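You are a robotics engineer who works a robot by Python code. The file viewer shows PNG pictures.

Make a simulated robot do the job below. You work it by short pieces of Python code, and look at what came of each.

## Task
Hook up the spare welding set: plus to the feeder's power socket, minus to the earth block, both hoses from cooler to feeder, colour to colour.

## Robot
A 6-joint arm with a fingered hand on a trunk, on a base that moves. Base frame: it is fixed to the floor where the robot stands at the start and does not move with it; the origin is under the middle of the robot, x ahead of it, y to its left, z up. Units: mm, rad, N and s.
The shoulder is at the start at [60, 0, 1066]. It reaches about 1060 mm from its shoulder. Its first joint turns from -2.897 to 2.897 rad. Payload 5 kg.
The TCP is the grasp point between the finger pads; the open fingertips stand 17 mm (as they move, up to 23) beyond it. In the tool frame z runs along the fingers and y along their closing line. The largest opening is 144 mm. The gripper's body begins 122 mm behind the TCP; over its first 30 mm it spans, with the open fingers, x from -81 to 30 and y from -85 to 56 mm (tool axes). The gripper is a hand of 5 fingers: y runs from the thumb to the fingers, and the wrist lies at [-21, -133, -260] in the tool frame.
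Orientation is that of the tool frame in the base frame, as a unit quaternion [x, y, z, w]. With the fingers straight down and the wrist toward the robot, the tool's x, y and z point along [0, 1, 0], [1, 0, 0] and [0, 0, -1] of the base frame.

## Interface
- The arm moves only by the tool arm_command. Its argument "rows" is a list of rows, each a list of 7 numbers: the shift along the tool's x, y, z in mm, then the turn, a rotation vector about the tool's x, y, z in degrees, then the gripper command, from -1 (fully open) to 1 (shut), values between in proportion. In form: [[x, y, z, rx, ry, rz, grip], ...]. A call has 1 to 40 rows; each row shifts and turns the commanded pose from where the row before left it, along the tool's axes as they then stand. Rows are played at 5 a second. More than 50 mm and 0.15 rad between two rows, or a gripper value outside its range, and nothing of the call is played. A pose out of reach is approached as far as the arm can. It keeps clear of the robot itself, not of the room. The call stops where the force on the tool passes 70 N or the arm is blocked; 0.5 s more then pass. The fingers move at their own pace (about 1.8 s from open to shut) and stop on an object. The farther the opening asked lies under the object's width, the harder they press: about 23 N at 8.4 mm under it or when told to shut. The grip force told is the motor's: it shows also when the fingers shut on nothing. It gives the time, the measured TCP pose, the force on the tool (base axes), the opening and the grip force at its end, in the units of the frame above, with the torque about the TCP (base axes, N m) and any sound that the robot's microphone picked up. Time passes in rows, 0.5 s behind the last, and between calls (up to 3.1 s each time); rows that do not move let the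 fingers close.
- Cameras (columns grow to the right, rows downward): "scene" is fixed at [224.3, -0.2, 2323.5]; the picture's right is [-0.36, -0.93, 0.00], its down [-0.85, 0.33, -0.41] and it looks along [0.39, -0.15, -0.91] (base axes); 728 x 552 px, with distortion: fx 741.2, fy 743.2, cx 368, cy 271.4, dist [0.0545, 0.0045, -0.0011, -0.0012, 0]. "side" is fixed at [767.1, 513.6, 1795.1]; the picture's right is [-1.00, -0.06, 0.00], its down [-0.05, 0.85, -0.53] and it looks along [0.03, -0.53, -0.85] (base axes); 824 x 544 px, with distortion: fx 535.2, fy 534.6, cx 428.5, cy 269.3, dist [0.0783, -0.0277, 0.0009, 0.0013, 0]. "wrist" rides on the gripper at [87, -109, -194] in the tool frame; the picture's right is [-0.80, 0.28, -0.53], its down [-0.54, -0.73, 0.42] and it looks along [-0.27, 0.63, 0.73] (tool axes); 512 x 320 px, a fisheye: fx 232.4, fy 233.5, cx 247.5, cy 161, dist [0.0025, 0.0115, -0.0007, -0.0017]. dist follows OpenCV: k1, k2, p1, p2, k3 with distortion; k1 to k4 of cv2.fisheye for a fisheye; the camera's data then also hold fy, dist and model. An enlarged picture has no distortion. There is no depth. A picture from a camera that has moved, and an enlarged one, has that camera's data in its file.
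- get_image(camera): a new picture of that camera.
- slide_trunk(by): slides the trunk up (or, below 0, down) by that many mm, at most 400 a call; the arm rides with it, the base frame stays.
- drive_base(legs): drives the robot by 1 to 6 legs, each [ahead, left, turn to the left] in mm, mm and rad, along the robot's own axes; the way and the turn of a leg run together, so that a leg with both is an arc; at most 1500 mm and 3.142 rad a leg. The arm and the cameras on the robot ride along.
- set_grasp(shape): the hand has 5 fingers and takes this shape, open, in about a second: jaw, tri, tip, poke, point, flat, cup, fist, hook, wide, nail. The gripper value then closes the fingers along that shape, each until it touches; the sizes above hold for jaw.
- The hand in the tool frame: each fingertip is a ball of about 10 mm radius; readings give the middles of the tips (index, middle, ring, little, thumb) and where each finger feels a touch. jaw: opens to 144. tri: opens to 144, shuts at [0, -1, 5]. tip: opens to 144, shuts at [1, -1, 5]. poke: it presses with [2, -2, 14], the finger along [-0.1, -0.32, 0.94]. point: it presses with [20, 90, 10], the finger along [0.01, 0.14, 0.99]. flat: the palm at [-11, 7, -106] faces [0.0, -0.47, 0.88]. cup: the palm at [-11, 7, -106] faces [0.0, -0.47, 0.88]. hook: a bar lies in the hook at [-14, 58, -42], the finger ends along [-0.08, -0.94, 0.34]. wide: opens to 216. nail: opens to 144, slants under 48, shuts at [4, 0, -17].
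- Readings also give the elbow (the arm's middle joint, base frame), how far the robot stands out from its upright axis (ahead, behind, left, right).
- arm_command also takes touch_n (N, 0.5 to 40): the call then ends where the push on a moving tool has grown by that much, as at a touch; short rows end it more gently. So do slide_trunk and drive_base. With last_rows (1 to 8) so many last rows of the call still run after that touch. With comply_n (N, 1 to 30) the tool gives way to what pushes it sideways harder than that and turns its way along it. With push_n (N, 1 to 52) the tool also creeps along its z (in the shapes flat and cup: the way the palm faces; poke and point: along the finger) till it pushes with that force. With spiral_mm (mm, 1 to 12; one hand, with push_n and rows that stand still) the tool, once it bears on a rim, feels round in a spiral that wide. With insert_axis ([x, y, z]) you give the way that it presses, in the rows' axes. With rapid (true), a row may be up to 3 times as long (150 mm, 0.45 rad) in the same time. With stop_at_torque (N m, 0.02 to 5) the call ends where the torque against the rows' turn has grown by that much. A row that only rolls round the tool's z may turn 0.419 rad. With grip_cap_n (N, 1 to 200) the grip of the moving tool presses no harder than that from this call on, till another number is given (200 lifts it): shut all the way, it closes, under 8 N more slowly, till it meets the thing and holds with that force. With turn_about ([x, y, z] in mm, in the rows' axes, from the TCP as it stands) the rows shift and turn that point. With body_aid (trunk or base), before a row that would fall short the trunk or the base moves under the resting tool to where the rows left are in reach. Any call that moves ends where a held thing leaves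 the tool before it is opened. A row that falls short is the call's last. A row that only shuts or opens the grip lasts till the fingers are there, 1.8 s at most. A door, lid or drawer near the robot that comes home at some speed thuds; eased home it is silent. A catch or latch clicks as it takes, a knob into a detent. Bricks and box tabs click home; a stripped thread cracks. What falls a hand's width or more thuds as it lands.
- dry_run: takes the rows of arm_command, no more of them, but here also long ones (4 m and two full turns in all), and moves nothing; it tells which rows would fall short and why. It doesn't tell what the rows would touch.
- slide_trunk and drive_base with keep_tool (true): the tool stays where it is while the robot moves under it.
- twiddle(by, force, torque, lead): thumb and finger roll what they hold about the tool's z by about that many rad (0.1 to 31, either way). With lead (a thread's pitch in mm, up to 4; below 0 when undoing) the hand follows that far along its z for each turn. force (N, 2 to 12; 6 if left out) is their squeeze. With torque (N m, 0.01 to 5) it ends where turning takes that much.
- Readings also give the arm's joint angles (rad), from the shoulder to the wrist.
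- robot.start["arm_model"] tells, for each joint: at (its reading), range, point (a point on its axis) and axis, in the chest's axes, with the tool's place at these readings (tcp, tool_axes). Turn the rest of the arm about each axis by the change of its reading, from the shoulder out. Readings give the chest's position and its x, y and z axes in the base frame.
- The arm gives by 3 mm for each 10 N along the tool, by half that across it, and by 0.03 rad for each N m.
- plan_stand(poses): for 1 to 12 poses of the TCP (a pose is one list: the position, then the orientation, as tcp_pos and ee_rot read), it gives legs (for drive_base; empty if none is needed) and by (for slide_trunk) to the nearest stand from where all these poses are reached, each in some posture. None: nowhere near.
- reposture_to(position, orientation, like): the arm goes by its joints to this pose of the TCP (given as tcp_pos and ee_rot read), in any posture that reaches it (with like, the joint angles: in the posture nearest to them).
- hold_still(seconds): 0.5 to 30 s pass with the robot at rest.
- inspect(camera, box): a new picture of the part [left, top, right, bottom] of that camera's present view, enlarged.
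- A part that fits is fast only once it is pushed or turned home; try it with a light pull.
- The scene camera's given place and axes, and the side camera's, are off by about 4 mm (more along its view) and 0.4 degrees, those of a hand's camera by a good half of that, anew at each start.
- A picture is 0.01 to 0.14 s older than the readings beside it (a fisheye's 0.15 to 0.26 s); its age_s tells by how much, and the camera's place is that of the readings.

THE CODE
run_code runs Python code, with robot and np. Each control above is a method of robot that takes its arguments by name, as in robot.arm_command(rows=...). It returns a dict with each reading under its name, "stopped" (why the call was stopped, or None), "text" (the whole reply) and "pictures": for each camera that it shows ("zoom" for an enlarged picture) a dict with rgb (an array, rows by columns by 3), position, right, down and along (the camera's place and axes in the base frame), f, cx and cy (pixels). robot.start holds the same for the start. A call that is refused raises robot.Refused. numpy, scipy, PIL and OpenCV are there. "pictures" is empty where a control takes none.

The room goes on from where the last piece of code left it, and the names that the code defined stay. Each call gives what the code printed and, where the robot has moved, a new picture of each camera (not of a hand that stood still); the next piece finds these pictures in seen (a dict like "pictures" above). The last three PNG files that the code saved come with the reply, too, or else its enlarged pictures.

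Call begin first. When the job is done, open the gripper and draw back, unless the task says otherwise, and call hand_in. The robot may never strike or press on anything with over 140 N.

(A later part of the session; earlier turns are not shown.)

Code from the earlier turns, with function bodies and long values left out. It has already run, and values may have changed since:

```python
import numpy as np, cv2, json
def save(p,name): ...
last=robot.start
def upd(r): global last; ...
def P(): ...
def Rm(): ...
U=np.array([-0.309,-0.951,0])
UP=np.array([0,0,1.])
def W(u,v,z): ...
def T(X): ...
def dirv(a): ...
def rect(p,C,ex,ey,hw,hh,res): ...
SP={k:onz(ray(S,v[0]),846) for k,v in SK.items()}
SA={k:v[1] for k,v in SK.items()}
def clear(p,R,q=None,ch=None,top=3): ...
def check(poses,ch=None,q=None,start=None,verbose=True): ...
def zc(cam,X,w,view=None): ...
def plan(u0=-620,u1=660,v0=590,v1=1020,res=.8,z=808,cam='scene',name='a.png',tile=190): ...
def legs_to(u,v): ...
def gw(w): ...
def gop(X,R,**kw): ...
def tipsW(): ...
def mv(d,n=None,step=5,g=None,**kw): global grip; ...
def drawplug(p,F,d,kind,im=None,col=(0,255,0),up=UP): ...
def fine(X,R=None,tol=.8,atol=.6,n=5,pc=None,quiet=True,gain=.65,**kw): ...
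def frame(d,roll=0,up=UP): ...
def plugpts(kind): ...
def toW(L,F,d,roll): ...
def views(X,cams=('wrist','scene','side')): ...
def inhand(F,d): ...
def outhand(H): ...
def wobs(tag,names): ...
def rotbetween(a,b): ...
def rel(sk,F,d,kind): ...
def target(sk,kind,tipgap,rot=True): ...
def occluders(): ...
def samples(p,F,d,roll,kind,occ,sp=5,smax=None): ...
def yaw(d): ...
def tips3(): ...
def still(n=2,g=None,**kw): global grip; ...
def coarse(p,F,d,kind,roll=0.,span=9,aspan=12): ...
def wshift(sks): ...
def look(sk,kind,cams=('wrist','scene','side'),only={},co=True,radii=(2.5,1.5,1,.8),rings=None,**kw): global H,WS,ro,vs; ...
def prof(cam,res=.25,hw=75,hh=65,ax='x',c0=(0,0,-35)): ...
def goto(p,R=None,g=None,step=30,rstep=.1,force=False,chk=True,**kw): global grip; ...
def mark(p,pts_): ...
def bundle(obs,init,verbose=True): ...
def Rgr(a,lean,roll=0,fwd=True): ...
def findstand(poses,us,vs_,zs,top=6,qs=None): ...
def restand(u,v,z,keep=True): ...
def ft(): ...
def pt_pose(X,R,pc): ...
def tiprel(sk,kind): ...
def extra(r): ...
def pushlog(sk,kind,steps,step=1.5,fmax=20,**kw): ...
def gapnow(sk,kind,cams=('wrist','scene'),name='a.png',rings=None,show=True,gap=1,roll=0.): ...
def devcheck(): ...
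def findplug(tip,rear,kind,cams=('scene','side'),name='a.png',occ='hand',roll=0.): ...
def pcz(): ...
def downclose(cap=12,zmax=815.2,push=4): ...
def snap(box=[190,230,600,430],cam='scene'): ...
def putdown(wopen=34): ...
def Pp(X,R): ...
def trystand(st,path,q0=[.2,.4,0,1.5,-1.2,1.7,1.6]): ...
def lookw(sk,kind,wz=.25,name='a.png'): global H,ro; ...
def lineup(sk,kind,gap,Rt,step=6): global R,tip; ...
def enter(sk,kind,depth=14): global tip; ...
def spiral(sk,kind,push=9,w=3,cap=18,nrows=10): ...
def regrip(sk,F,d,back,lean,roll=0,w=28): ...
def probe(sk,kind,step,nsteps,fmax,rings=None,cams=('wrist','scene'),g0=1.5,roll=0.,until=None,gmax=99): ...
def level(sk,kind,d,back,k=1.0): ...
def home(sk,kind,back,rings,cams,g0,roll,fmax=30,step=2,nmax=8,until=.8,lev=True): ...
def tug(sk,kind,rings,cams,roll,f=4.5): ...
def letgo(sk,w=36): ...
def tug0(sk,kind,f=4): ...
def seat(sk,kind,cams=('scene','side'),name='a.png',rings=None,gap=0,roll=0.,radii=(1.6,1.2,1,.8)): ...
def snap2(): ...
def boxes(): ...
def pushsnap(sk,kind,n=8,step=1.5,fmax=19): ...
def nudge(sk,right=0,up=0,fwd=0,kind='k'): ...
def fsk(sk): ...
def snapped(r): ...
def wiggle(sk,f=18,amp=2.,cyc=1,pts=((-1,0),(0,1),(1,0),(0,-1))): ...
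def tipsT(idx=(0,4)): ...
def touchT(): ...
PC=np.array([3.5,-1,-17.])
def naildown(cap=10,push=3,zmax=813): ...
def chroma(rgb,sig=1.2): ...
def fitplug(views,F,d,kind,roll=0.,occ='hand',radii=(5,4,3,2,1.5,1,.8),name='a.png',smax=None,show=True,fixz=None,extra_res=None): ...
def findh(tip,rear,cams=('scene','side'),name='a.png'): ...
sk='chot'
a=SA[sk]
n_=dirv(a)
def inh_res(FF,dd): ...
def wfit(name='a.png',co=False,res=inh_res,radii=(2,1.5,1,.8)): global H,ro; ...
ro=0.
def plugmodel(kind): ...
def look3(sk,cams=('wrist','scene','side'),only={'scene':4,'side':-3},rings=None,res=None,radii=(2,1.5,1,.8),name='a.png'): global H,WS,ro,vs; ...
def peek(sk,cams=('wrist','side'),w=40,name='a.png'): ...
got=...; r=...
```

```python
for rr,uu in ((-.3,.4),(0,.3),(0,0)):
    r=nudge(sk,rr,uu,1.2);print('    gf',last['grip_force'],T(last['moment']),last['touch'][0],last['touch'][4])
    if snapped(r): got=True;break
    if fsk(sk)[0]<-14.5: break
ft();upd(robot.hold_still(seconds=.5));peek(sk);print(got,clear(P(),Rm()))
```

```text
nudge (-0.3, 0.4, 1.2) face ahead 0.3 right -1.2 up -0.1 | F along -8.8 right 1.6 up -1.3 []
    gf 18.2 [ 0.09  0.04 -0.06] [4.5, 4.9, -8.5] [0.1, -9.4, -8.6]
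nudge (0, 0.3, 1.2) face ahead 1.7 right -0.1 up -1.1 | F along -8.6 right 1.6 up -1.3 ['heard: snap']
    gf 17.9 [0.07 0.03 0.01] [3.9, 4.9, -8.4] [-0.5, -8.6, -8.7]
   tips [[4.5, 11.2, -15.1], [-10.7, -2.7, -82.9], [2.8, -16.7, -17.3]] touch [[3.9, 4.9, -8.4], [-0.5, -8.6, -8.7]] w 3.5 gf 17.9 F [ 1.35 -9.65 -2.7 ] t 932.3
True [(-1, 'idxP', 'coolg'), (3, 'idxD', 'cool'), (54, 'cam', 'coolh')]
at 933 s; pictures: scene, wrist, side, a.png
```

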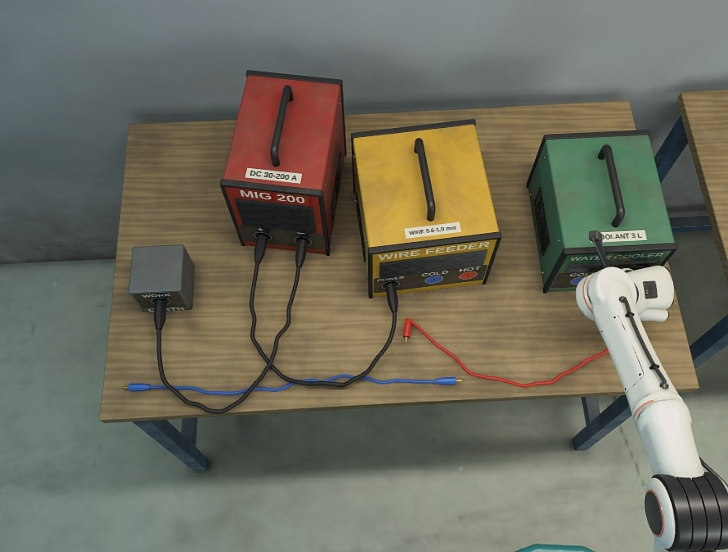

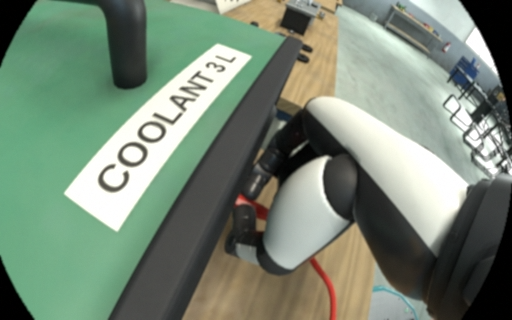

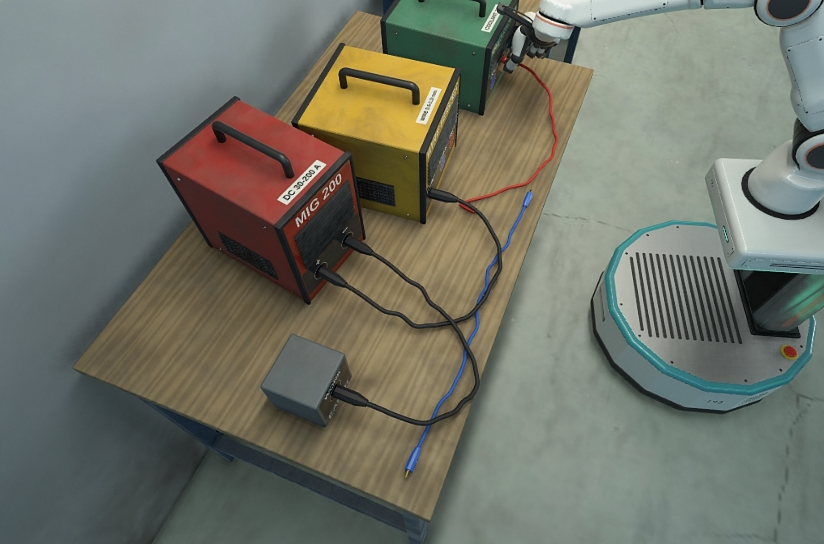

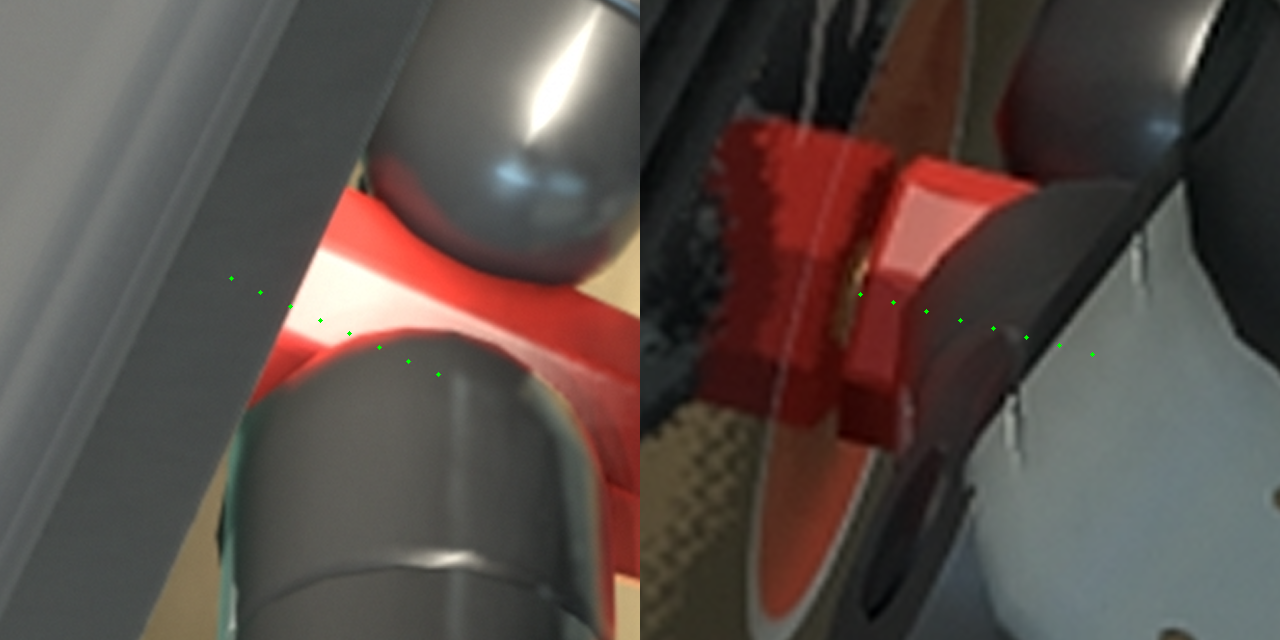

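```python
nudge(sk,0,0,.8);tug0(sk,'h',f=3)
def letgon(sk,w=30):
    n_=dirv(SA[sk]);still(3,gw(w));print(extra(last),touchT());mv(-n_*8+UP*6,step=3);mv(-n_*12+UP*28,step=6);mv(-n_*30+UP*30,step=10)
letgon(sk)
gop(SP[sk]-n_*150+UP*90,Rgr(a,25,0),step=15,rstep=.07)
F,d,ro,vs=seat(sk,'h',cams=('scene','side','wrist'),gap=0,roll=ro,rings=['ccold'])
plan(-50,660,560,900,res=.45,name='b.png')
```

```text
nudge (0, 0, 0.8) face ahead 2.1 right -0.1 up -1.1 | F along -9.2 right 2.1 up -1.2 []
face ahead 1.7 right -0.3 up -0.8 | F along -2.5 right 2.7 up -1.4 gf 17.9 tipx [4.5, -10.7, 4.3] []
face ahead 1.6 right -0.4 up -1.0 | F along -1.4 right 2.5 up -0.9 gf 18.6 tipx [4.5, -10.7, 4.3] []
face ahead 1.1 right -0.3 up -0.9 | F along 2.1 right 1.6 up -2.4 gf 18.0 tipx [4.5, -10.7, 5.1] []
face ahead 0.8 right -0.4 up 0.4 | F along 5.9 right 1.3 up -2.4 gf 18.7 tipx [4.5, -10.7, 5.1] []
face ahead 0.7 right -0.7 up 1.1 | F along -1.8 right 0.3 up -2.0 gf 18.1 tipx [4.5, -10.7, 5.1] []
[] []
at [506.07 811.78 855.9 ] F [-0.   -0.32  0.5 ] w 30.0 gf 0.0 stop None
at [507.73 800.86 883.9 ] F [ 0.56 -0.76 -0.4 ] w 30.0 gf 0.0 stop None
at [504.24 770.81 915.  ] F [-0.34  1.05  0.  ] w 30.0 gf 0.1 stop None
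at [504.57 689.23 933.1 ] err [-0.41 -0.83 -0.03] aerr [-0.14 -0.36 -0.2 ] F [ 0.69 -0.2  -0.2 ] w 30.0 gf 0.0
fit F [505.18 837.36 860.23] yaw 90.2 pitch 1.4 roll -72.4 good 1.00
  tip right -0.2 up 0.5 ahead 13.8 | face right -0.1 up 0.2 ahead 1.3 | dir right -0.7 up 1.4 deg
at 947 s; pictures: scene, wrist, side, a.png, b.png
```

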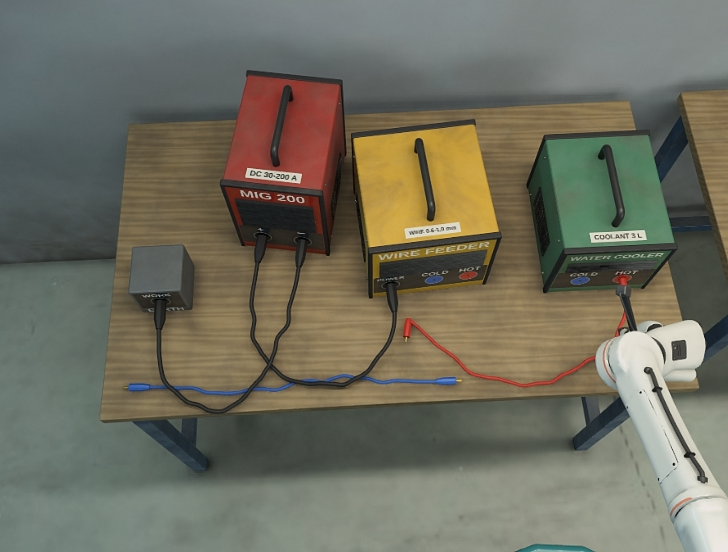

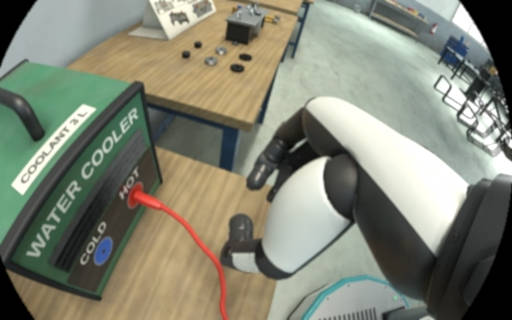

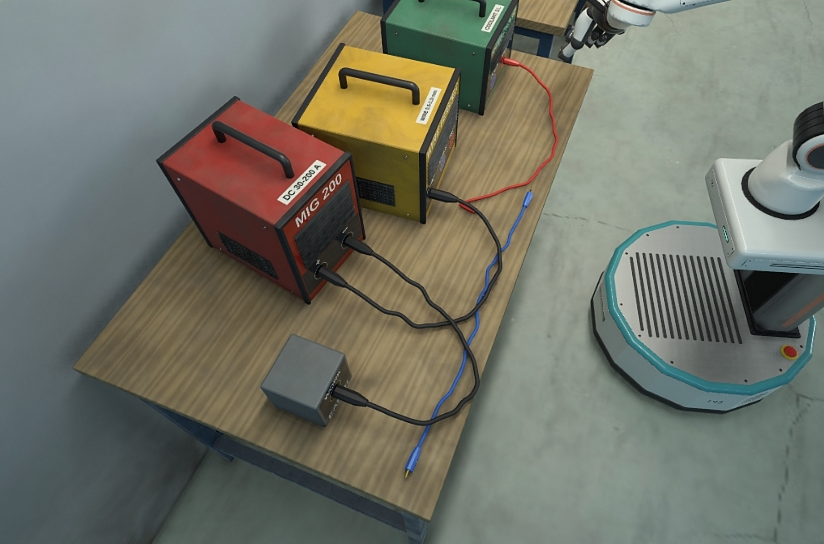

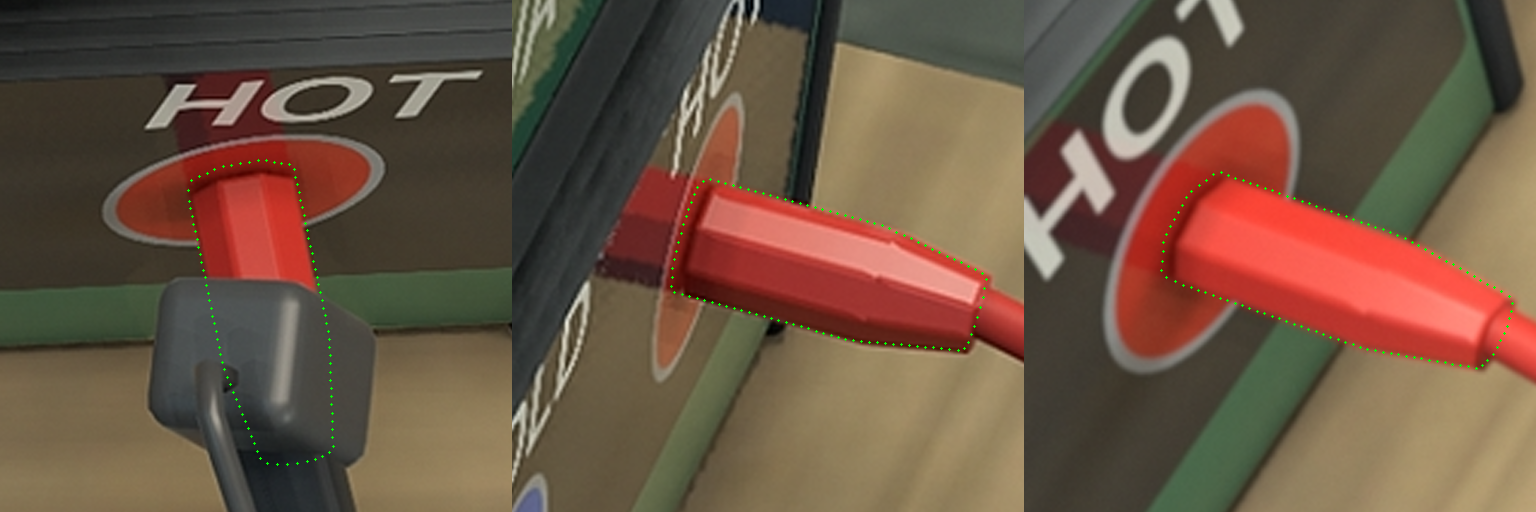

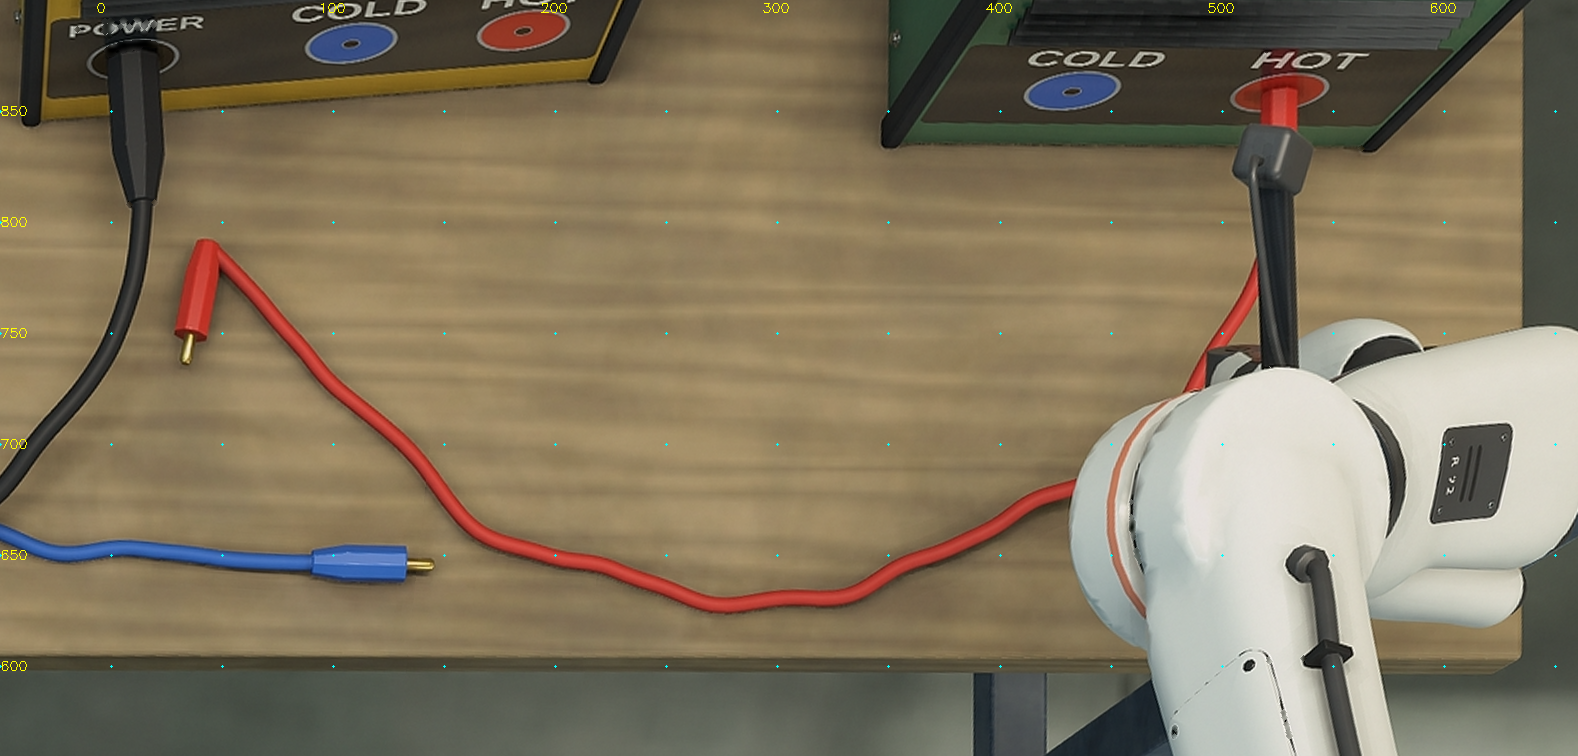

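```python
sk='fhot';a=SA[sk];n_=dirv(a)
poses=[Pp(W(105,725,860),Rgr(135,5,0)),Pp(W(105,725,811),Rgr(135,5,0)),Pp(W(200,670,825),Rgr(140,5,0)),Pp(W(128,735,811),Rgr(165,25,0)),Pp(SP[sk]-n_*60,Rgr(a,25,0)),Pp(SP[sk]-n_*19,Rgr(a,22,0))]
for p,R_ in poses: print(clear(p,R_))
res=findstand(poses,[-200,-100,0,100,200,300],[0,60,140],[950],qs=[.4,.2,0,1.7,-.8,1.,.8])
```

```text
[(58, 'idxD', 'table'), (71, 'idxP', 'feedg'), (76, 'idxP', 'feed')]
[(9, 'idxD', 'table'), (76, 'idxP', 'feed'), (79, 'idxK', 'feedg')]
[(23, 'idxD', 'table'), (133, 'idxP', 'feedg'), (134, 'idxP', 'feed')]
[(9, 'thI', 'table'), (55, 'idxP', 'feed'), (67, 'idxP', 'feedg')]
[(42, 'cam', 'feedg'), (47, 'cam', 'feed'), (58, 'thI', 'table')]
[(9, 'idxD', 'feed'), (10, 'idxP', 'feedg'), (31, 'cam', 'feedh')]
(0.17, 0.17, 0.82, -200, 0, 950, (466, 'fore', 'earth'))
(0.14, 0.14, 0.83, -100, 0, 950, (466, 'fore', 'earth'))
(0.13, 0.13, 0.79, -200, 60, 950, (466, 'fore', 'earth'))
(0.1, 0.1, 0.71, 0, 0, 950, (466, 'fore', 'earth'))
(0.1, 0.1, 0.67, -100, 60, 950, (466, 'fore', 'earth'))
(0.09, 0.09, 0.62, 200, 0, 950, (466, 'fore', 'earth'))
at 947 s; pictures: none, as the robot has not moved
```

```python
res=findstand(poses[:3],[-200,-100,0,100,200,300],[0,60,140],[950],qs=[.4,.2,0,1.7,-.8,1.,.8],top=10)
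gop(W(480,660,990),Rgr(110,12,0),step=25)
```

```text
(0.28, 0.28, 0.68, 300, 0, 950, (999,))
(0.27, 0.27, 0.49, 300, 60, 950, (999,))
(0.23, 0.23, 0.62, 200, 0, 950, (999,))
(0.21, 0.21, 0.43, 200, 60, 950, (999,))
(0.2, 0.2, 0.93, -200, 0, 950, (999,))
(0.18, 0.18, 0.63, 100, 0, 950, (999,))
(0.17, 0.17, 0.83, -100, 0, 950, (999,))
(0.16, 0.16, 0.79, -200, 60, 950, (999,))
(0.16, 0.16, 0.71, 0, 0, 950, (999,))
(0.16, 0.16, 0.44, 100, 60, 950, (999,))
at [480.74 661.93 973.8 ] err [-0.1   1.56  1.16] aerr [ 0.51  0.09 -0.16] F [0.03 0.22 0.9 ] w 30.0 gf 0.0
at 948 s; pictures: scene, wrist, side
```

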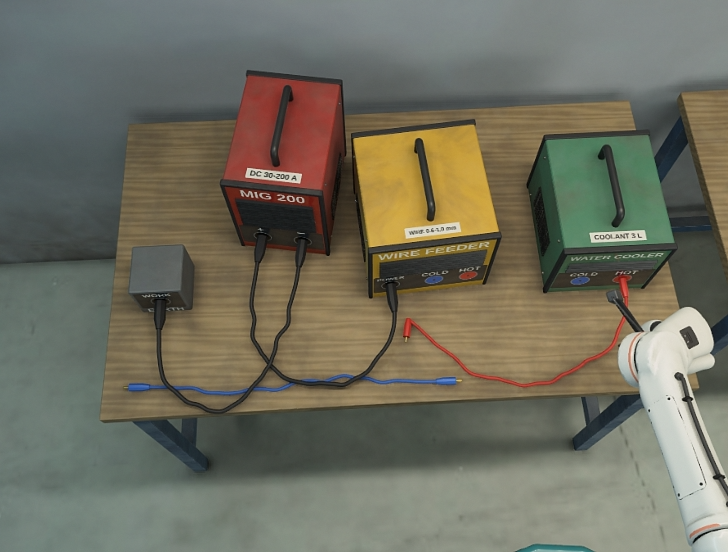

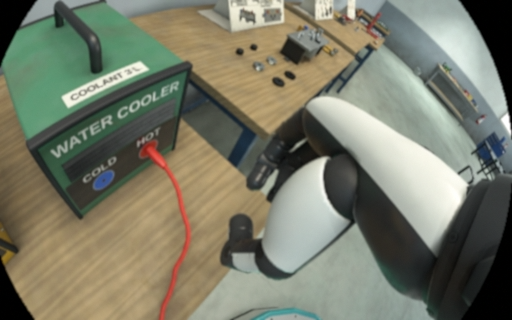

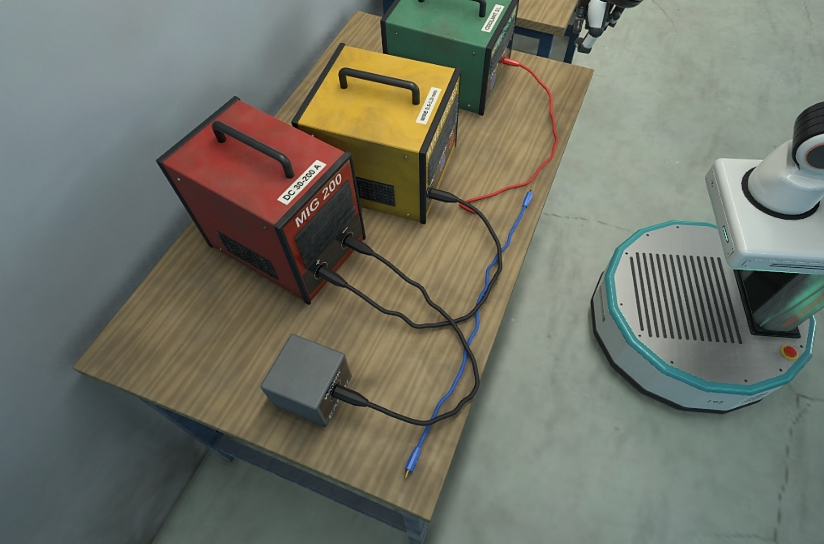

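```python
restand(330,25,None,keep=True)
def hosepts(C,ang,col='r',half=30,cam='scene',z=803.5):
    p=zc(cam,W(*C,z),110);e1=dirv(ang);e2=dirv(ang+90);im=rect(p,W(*C,z),e1,-e2,half,25,.25).astype(float);s=im.sum(2)+90
    m=np.clip(((im[...,0]-im[...,1]) if col=='r' else (im[...,2]-im[...,1]))/s-.12,0,None);ys=25-np.arange(m.shape[0])*.25;xs=np.arange(m.shape[1])*.25-half
    y=(m*ys[:,None]).sum(0)/np.maximum(m.sum(0),1e-6);k=np.polyfit(xs[abs(xs)<15],y[abs(xs)<15],1)
    return W(*C,z)+e2*k[1],ang+np.degrees(np.arctan(k[0]))
Xh,ah=hosepts((105,724),135);print(T(Xh),ah)
Rp=Rgr(ah,4,0.5)
path=[Pp(W(250,690,930),Rgr(128,8,0)),Pp(Xh+UP*50,Rp)];print(check(path))
for p,R_ in path: goto(p,R_,step=30,g=gw(22))
fine(Xh+UP*25,Rp,n=3)
save(zc('wrist',Xh,130),'a.png')
```

```text
base None
chest [335.01  30.   954.5 ] tcp [481.41 661.83 973.9 ] [ 0.45  0.06  0.    1.81 -0.9   1.02  1.19]
[105.34 724.27 803.5 ] 139.11508189044508
  to [251. 690. 913.] smin 0.35 marg 0.46 err 0.0 (98, 'idxP', 'coolg') [ 0.02  0.18  0.    1.8  -1.    1.06  1.33]
  to [108. 724. 836.] smin 0.33 marg 0.63 err 0.0 (52, 'idxD', 'table') [-0.18  0.47  0.    1.59 -1.05  1.06  1.37]
True
at [253.65 688.76 912.  ] err [ 2.21 -0.91 -0.68] aerr [-0.07 -0.3  -0.16] F [0.51 0.06 0.  ] w 22.1 gf 0.1
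at [106.86 725.7  836.2 ] err [-0.98  2.07 -0.11] aerr [0.07 0.15 0.23] F [1.11 0.78 0.  ] w 22.1 gf 0.0
fine: err [0.16 1.36 1.8 ] aerr [0.   0.25 0.23] F [-0.44  0.07 -0.2 ] n 2
at 957 s; pictures: scene, wrist, side, a.png
```

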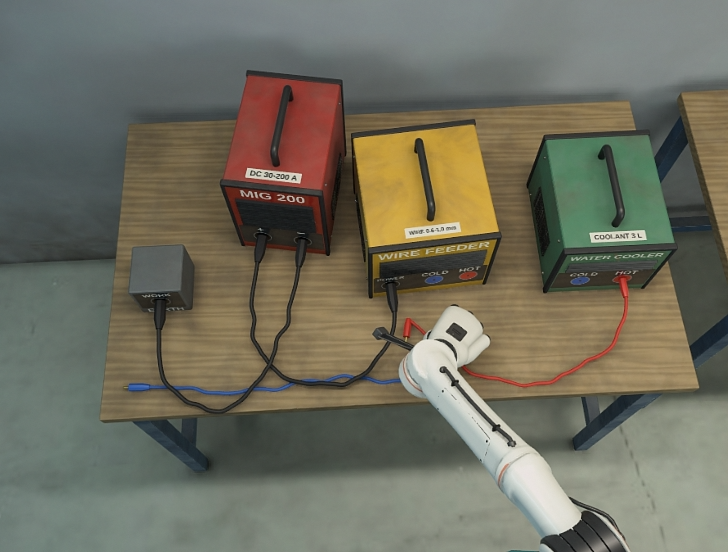

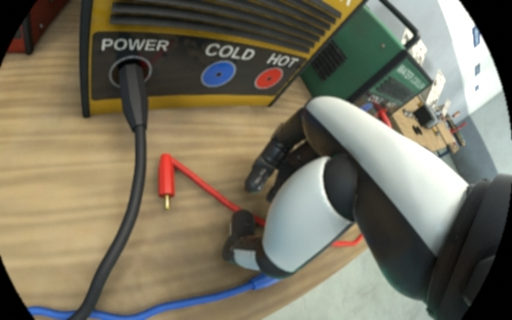

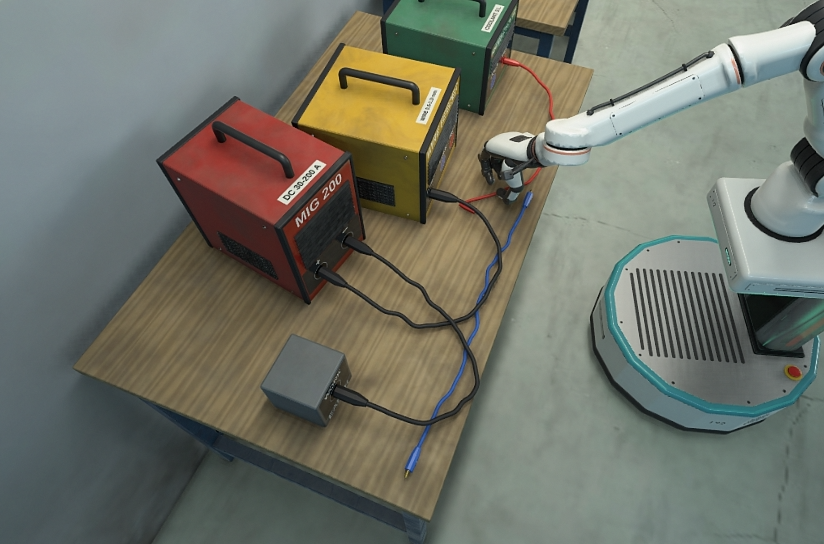

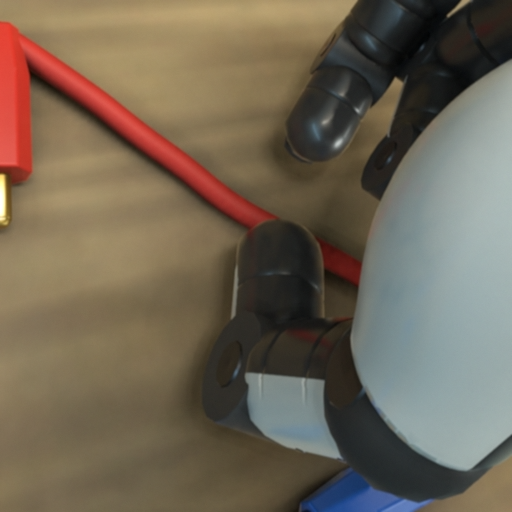

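```python
ok=naildown(cap=5)
i1=zc('wrist',P()+Rm()@PC,110)['rgb']
mv(UP*3,step=1.5);mv(-dirv(ah)*20+UP*2,step=3,touch_n=3);ft()
save(np.hstack([i1,zc('wrist',P()+Rm()@PC,110)['rgb']]),'a.png')
```

```text
at [108.59 724.58 793.9 ] F [ 0.18 -0.89  0.6 ] w 22.2 gf 0.1 stop stopped in row 12: the force on the tool changed by as much as was asked; the commanded pose now lies on the row's line, as far along as the tool got
[array([121. , 741.7, 810. ]), array([ 92.1, 707.6, 812. ])] [(0, array([111.9, 742.1, 798.8]), [9.2, 15.5, -4.1])]
pinch z 810.7 [array([118.8, 743.2, 809.6]), array([ 91.5, 710. , 811.7])]
[array([112.1, 734.8, 809.6]), array([ 99.9, 716.3, 810.7])] [(0, array([105.1, 733.6, 799.6]), [9.0, 3.6, -5.0]), (4, array([107.9, 720. , 800.1]), [-1.9, -4.9, -6.4])] None w 0.0 gf 5.4
at [107.99 725.75 795.1 ] F [0.23 0.6  0.3 ] w 0.0 gf 5.0 stop None
at [123.48 712.07 798.2 ] F [ 0.64  0.63 -0.6 ] w 0.0 gf 5.3 stop None
   tips [[5.2, 9.1, -15.3], [-12.9, -4.4, -81.1], [2.5, -12.8, -16.7]] touch [] w 0.0 gf 5.3 F [ 0.64  0.63 -0.6 ] t 964.8
at 965 s; pictures: scene, wrist, side, a.png
```

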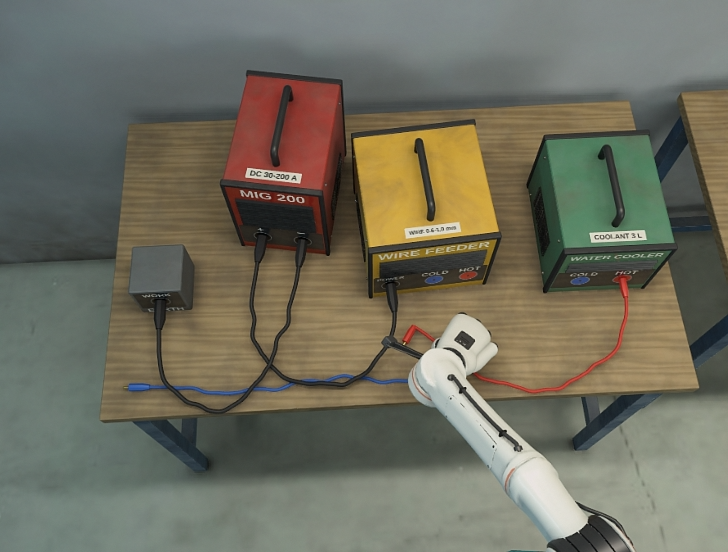

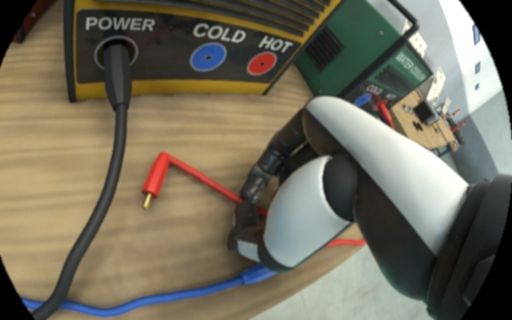

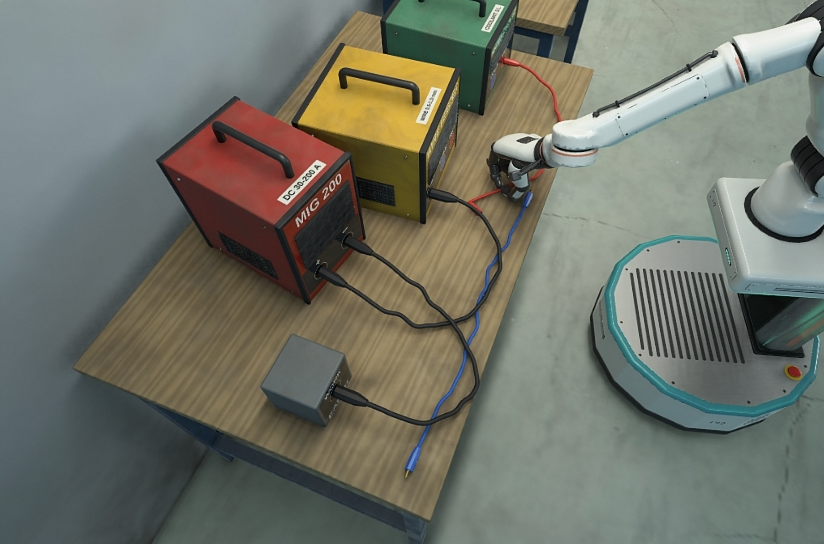

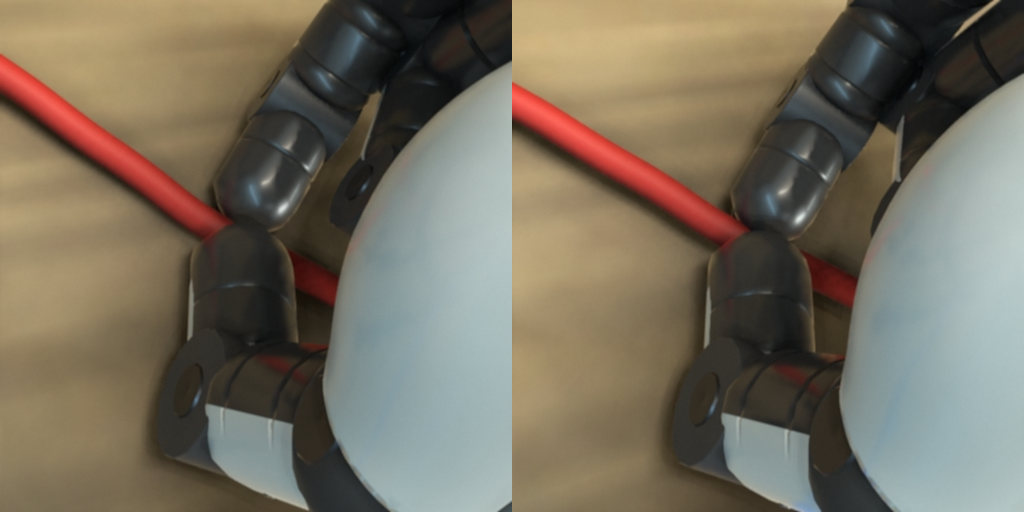

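```python
gop(W(170,700,820),Rgr(142,4,0),step=4)
gop(W(225,680,820),Rgr(142,4,0),step=4);ft()
save(np.hstack([cv2.resize(zc(c_,W(150,720,808),230)['rgb'],(728,549)) for c_ in ('scene','side')]),'a.png')
```

```text
at [171.96 699.75 802.1 ] err [-0.45  0.46 -0.7 ] aerr [ 0.2  -0.16 -0.26] F [0.16 0.16 1.  ] w 0.0 gf 5.3
at [228.22 679.97 801.8 ] err [ 0.82  0.68 -1.  ] aerr [-0.2  -0.18  0.33] F [-0.42 -0.66  0.1 ] w 0.0 gf 5.3
   tips [[5.2, 9.1, -15.3], [-12.9, -4.4, -81.1], [2.5, -12.8, -16.7]] touch [] w 0.0 gf 5.3 F [-0.42 -0.66  0.1 ] t 971.0
at 971 s; pictures: scene, wrist, side, a.png
```

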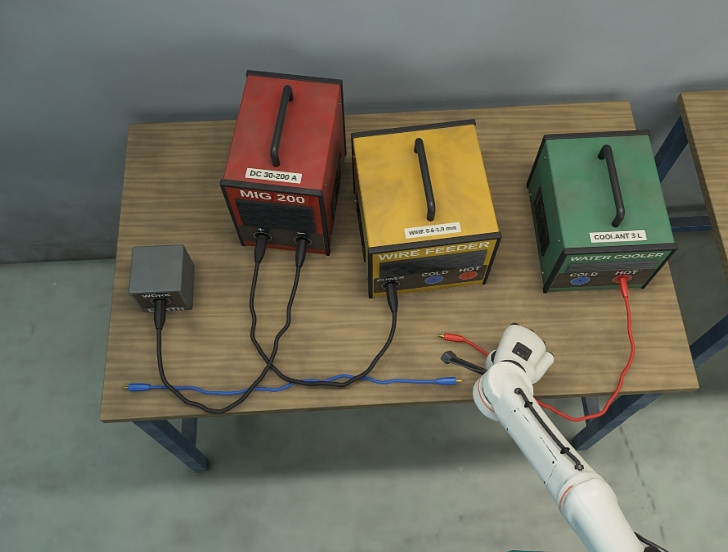

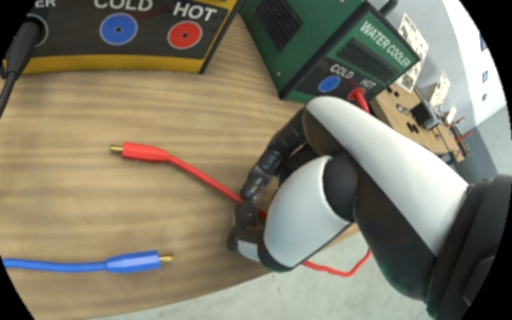

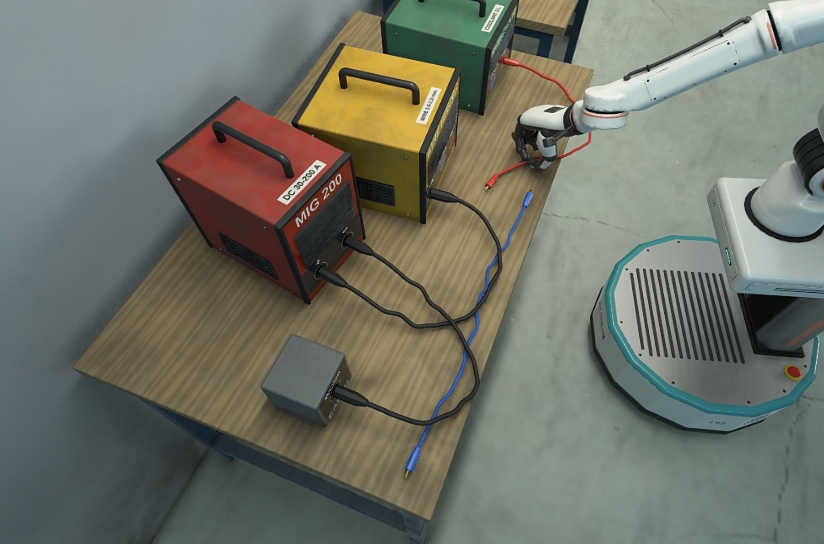

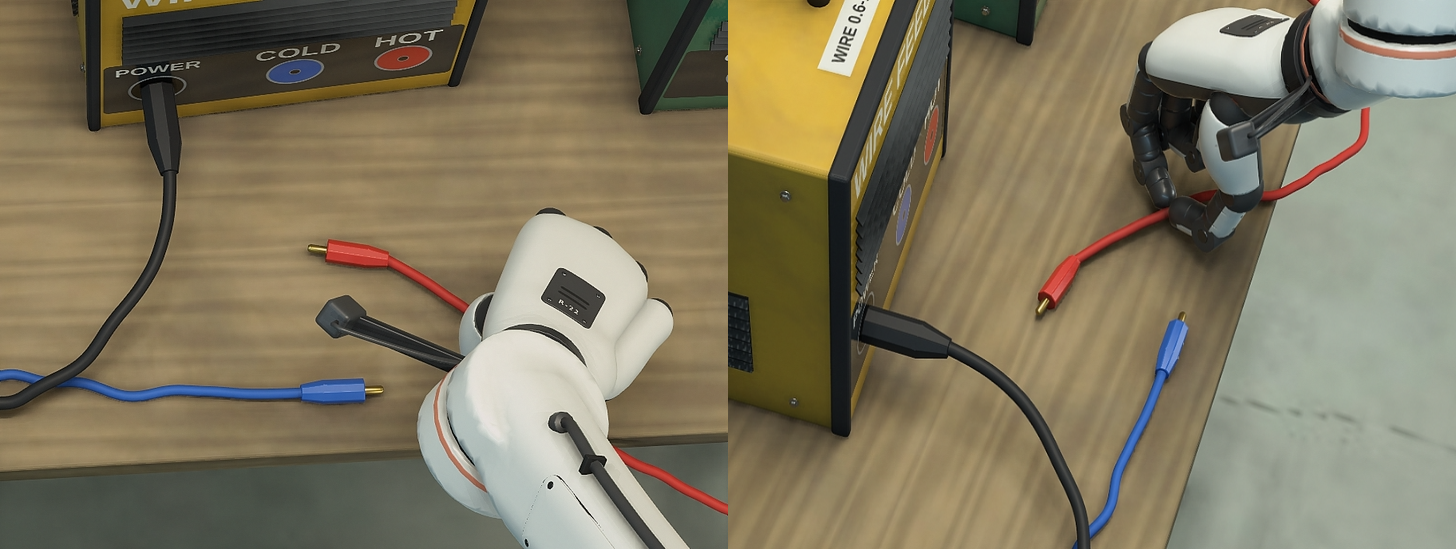

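```python
r=mv(-UP*9,step=1.5,touch_n=2)
for w in (8,16,30): still(3,gw(w))
i1=zc('wrist',W(170,725,806),200)['rgb']
mv(UP*30,step=4);mv(UP*70+U*60,step=20)
plan(-50,660,480,900,res=.5,name='b.png')
```

```text
at [227.79 677.73 794.  ] F [0.64 0.63 1.6 ] w 0.0 gf 5.1 stop None
at [226.95 679.35 824.4 ] F [ 0.69 -1.14  0.5 ] w 30.4 gf 0.1 stop None
at [286.74 678.8  892.7 ] F [-0.1  -0.35  0.2 ] w 30.4 gf 0.1 stop None
at 979 s; pictures: scene, wrist, side, b.png
```

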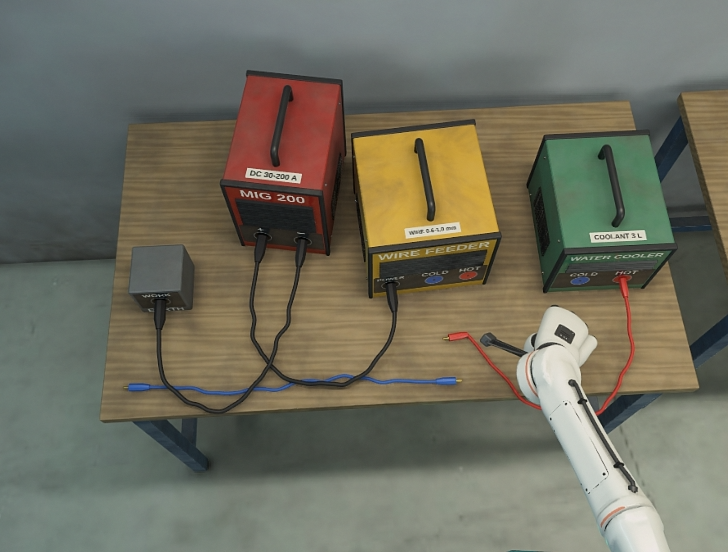

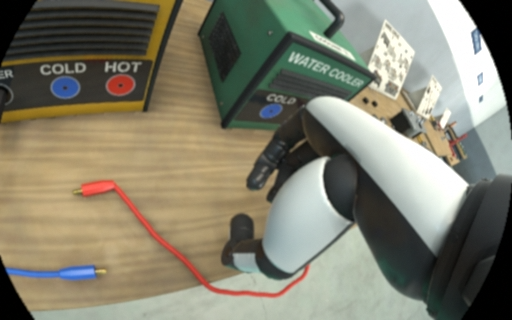

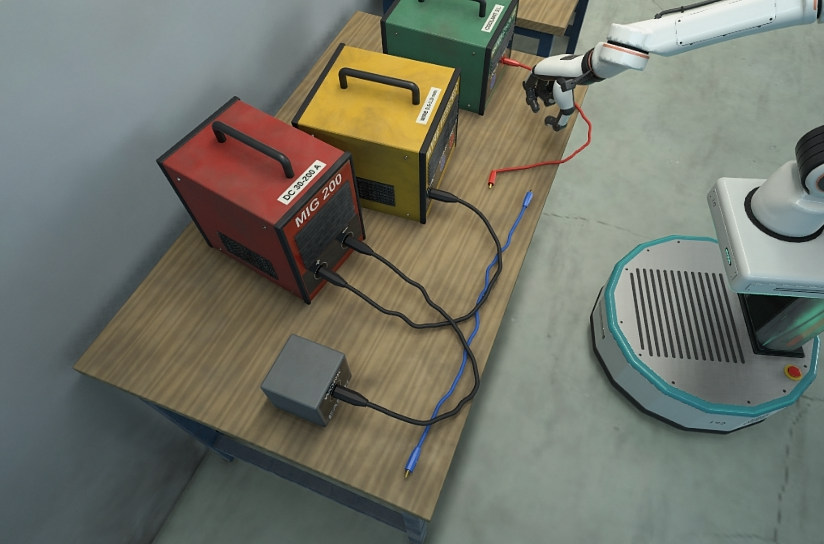

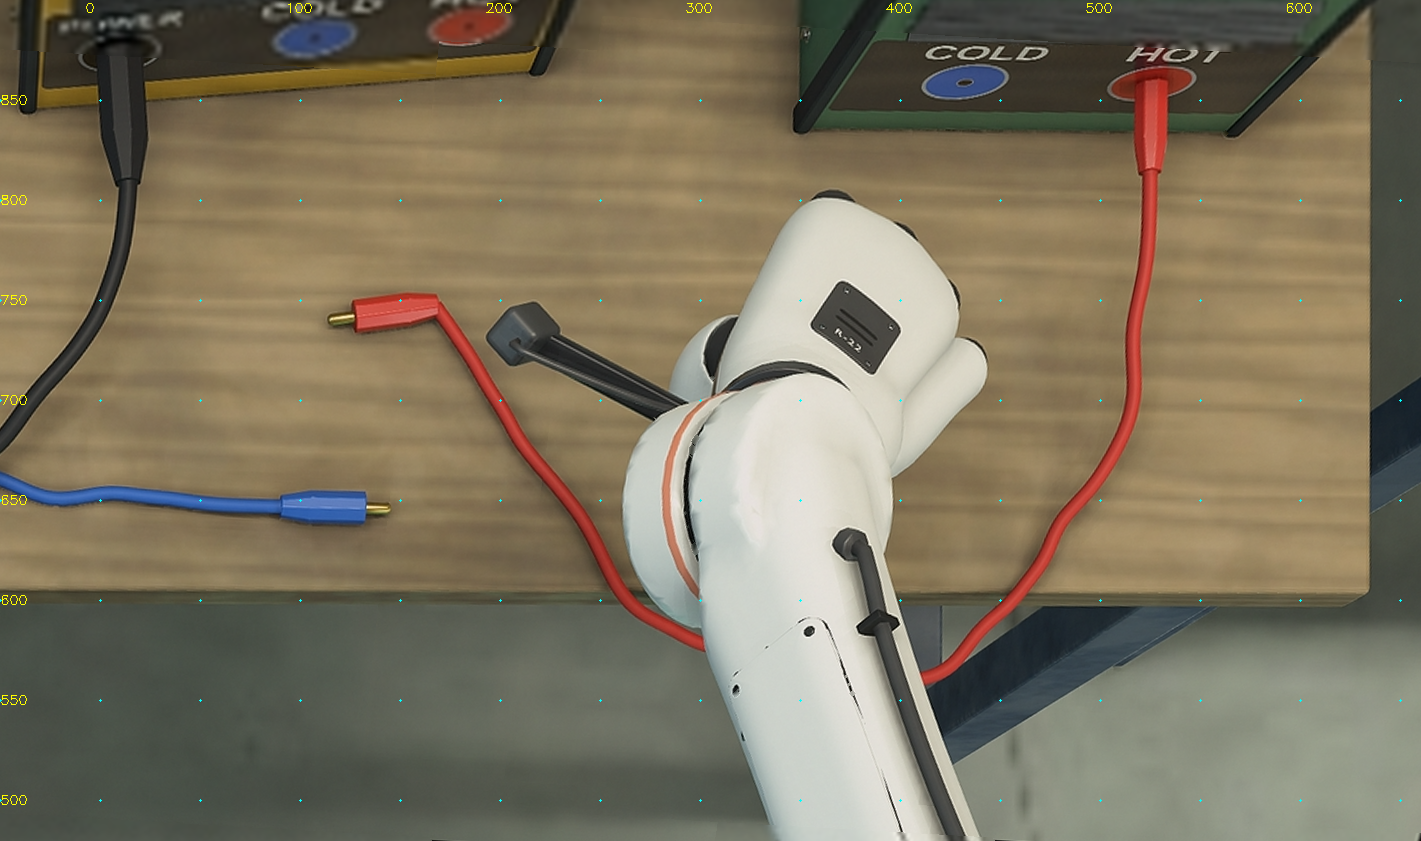

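```python
F,d,ro=findh((114,740),(169,747),cams=('scene','side'))
Rp=Rgr(yaw(d),24,0.5);Xp=F-d*22.5
poses=[Pp(Xp+UP*50,Rp),Pp(Xp+UP*3,Rp),Pp(W(160,750,835),Rgr(155,24,0)),Pp(W(170,770,845),Rgr(125,24,0)),Pp(SP[sk]-n_*60,Rgr(a,24,0)),Pp(SP[sk]-n_*19,Rgr(a,20,0))]
for p,R_ in poses: print(clear(p,R_))
res=findstand(poses,[-300,-200,-100,300,400,500,600],[-40,30,100],[900,950,1050],qs=last['joint angles'],top=10)
```

```text
fit F [127.32 741.89 807.3 ] yaw -172.5 pitch 1.0 roll 4.4 good 0.98
[(35, 'idxP', 'feedg'), (40, 'idxP', 'feed'), (54, 'thI', 'table')]
[(7, 'thI', 'table'), (40, 'idxP', 'feed'), (56, 'idxK', 'feedg')]
[(33, 'thI', 'table'), (48, 'idxP', 'feed'), (48, 'idxP', 'feedg')]
[(43, 'thI', 'table'), (51, 'idxP', 'feedg'), (55, 'idxP', 'feed')]
[(39, 'cam', 'feedg'), (44, 'cam', 'feed'), (58, 'thI', 'table')]
[(9, 'idxD', 'feed'), (9, 'idxK', 'feedg'), (24, 'cam', 'feedh')]
(0.17, 0.17, 0.82, -100, 30, 900, (465, 'fore', 'earth'))
(0.17, 0.17, 0.8, -200, 100, 900, (465, 'fore', 'earth'))
(0.16, 0.16, 0.68, -100, -40, 950, (465, 'fore', 'earth'))
(0.15, 0.15, 0.61, -200, 30, 950, (465, 'fore', 'earth'))
(0.13, 0.13, 0.66, -100, 100, 900, (465, 'fore', 'earth'))
(0.13, 0.13, 0.56, -100, -40, 900, (465, 'fore', 'earth'))
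(0.12, 0.12, 0.88, -100, 30, 950, (465, 'fore', 'earth'))
(0.12, 0.12, 0.86, -200, 100, 950, (465, 'fore', 'earth'))
(0.12, 0.12, 0.69, 400, 30, 900, (465, 'fore', 'earth'))
(0.12, 0.12, 0.66, 300, 30, 900, (465, 'fore', 'earth'))
at 979 s; pictures: a.png
```

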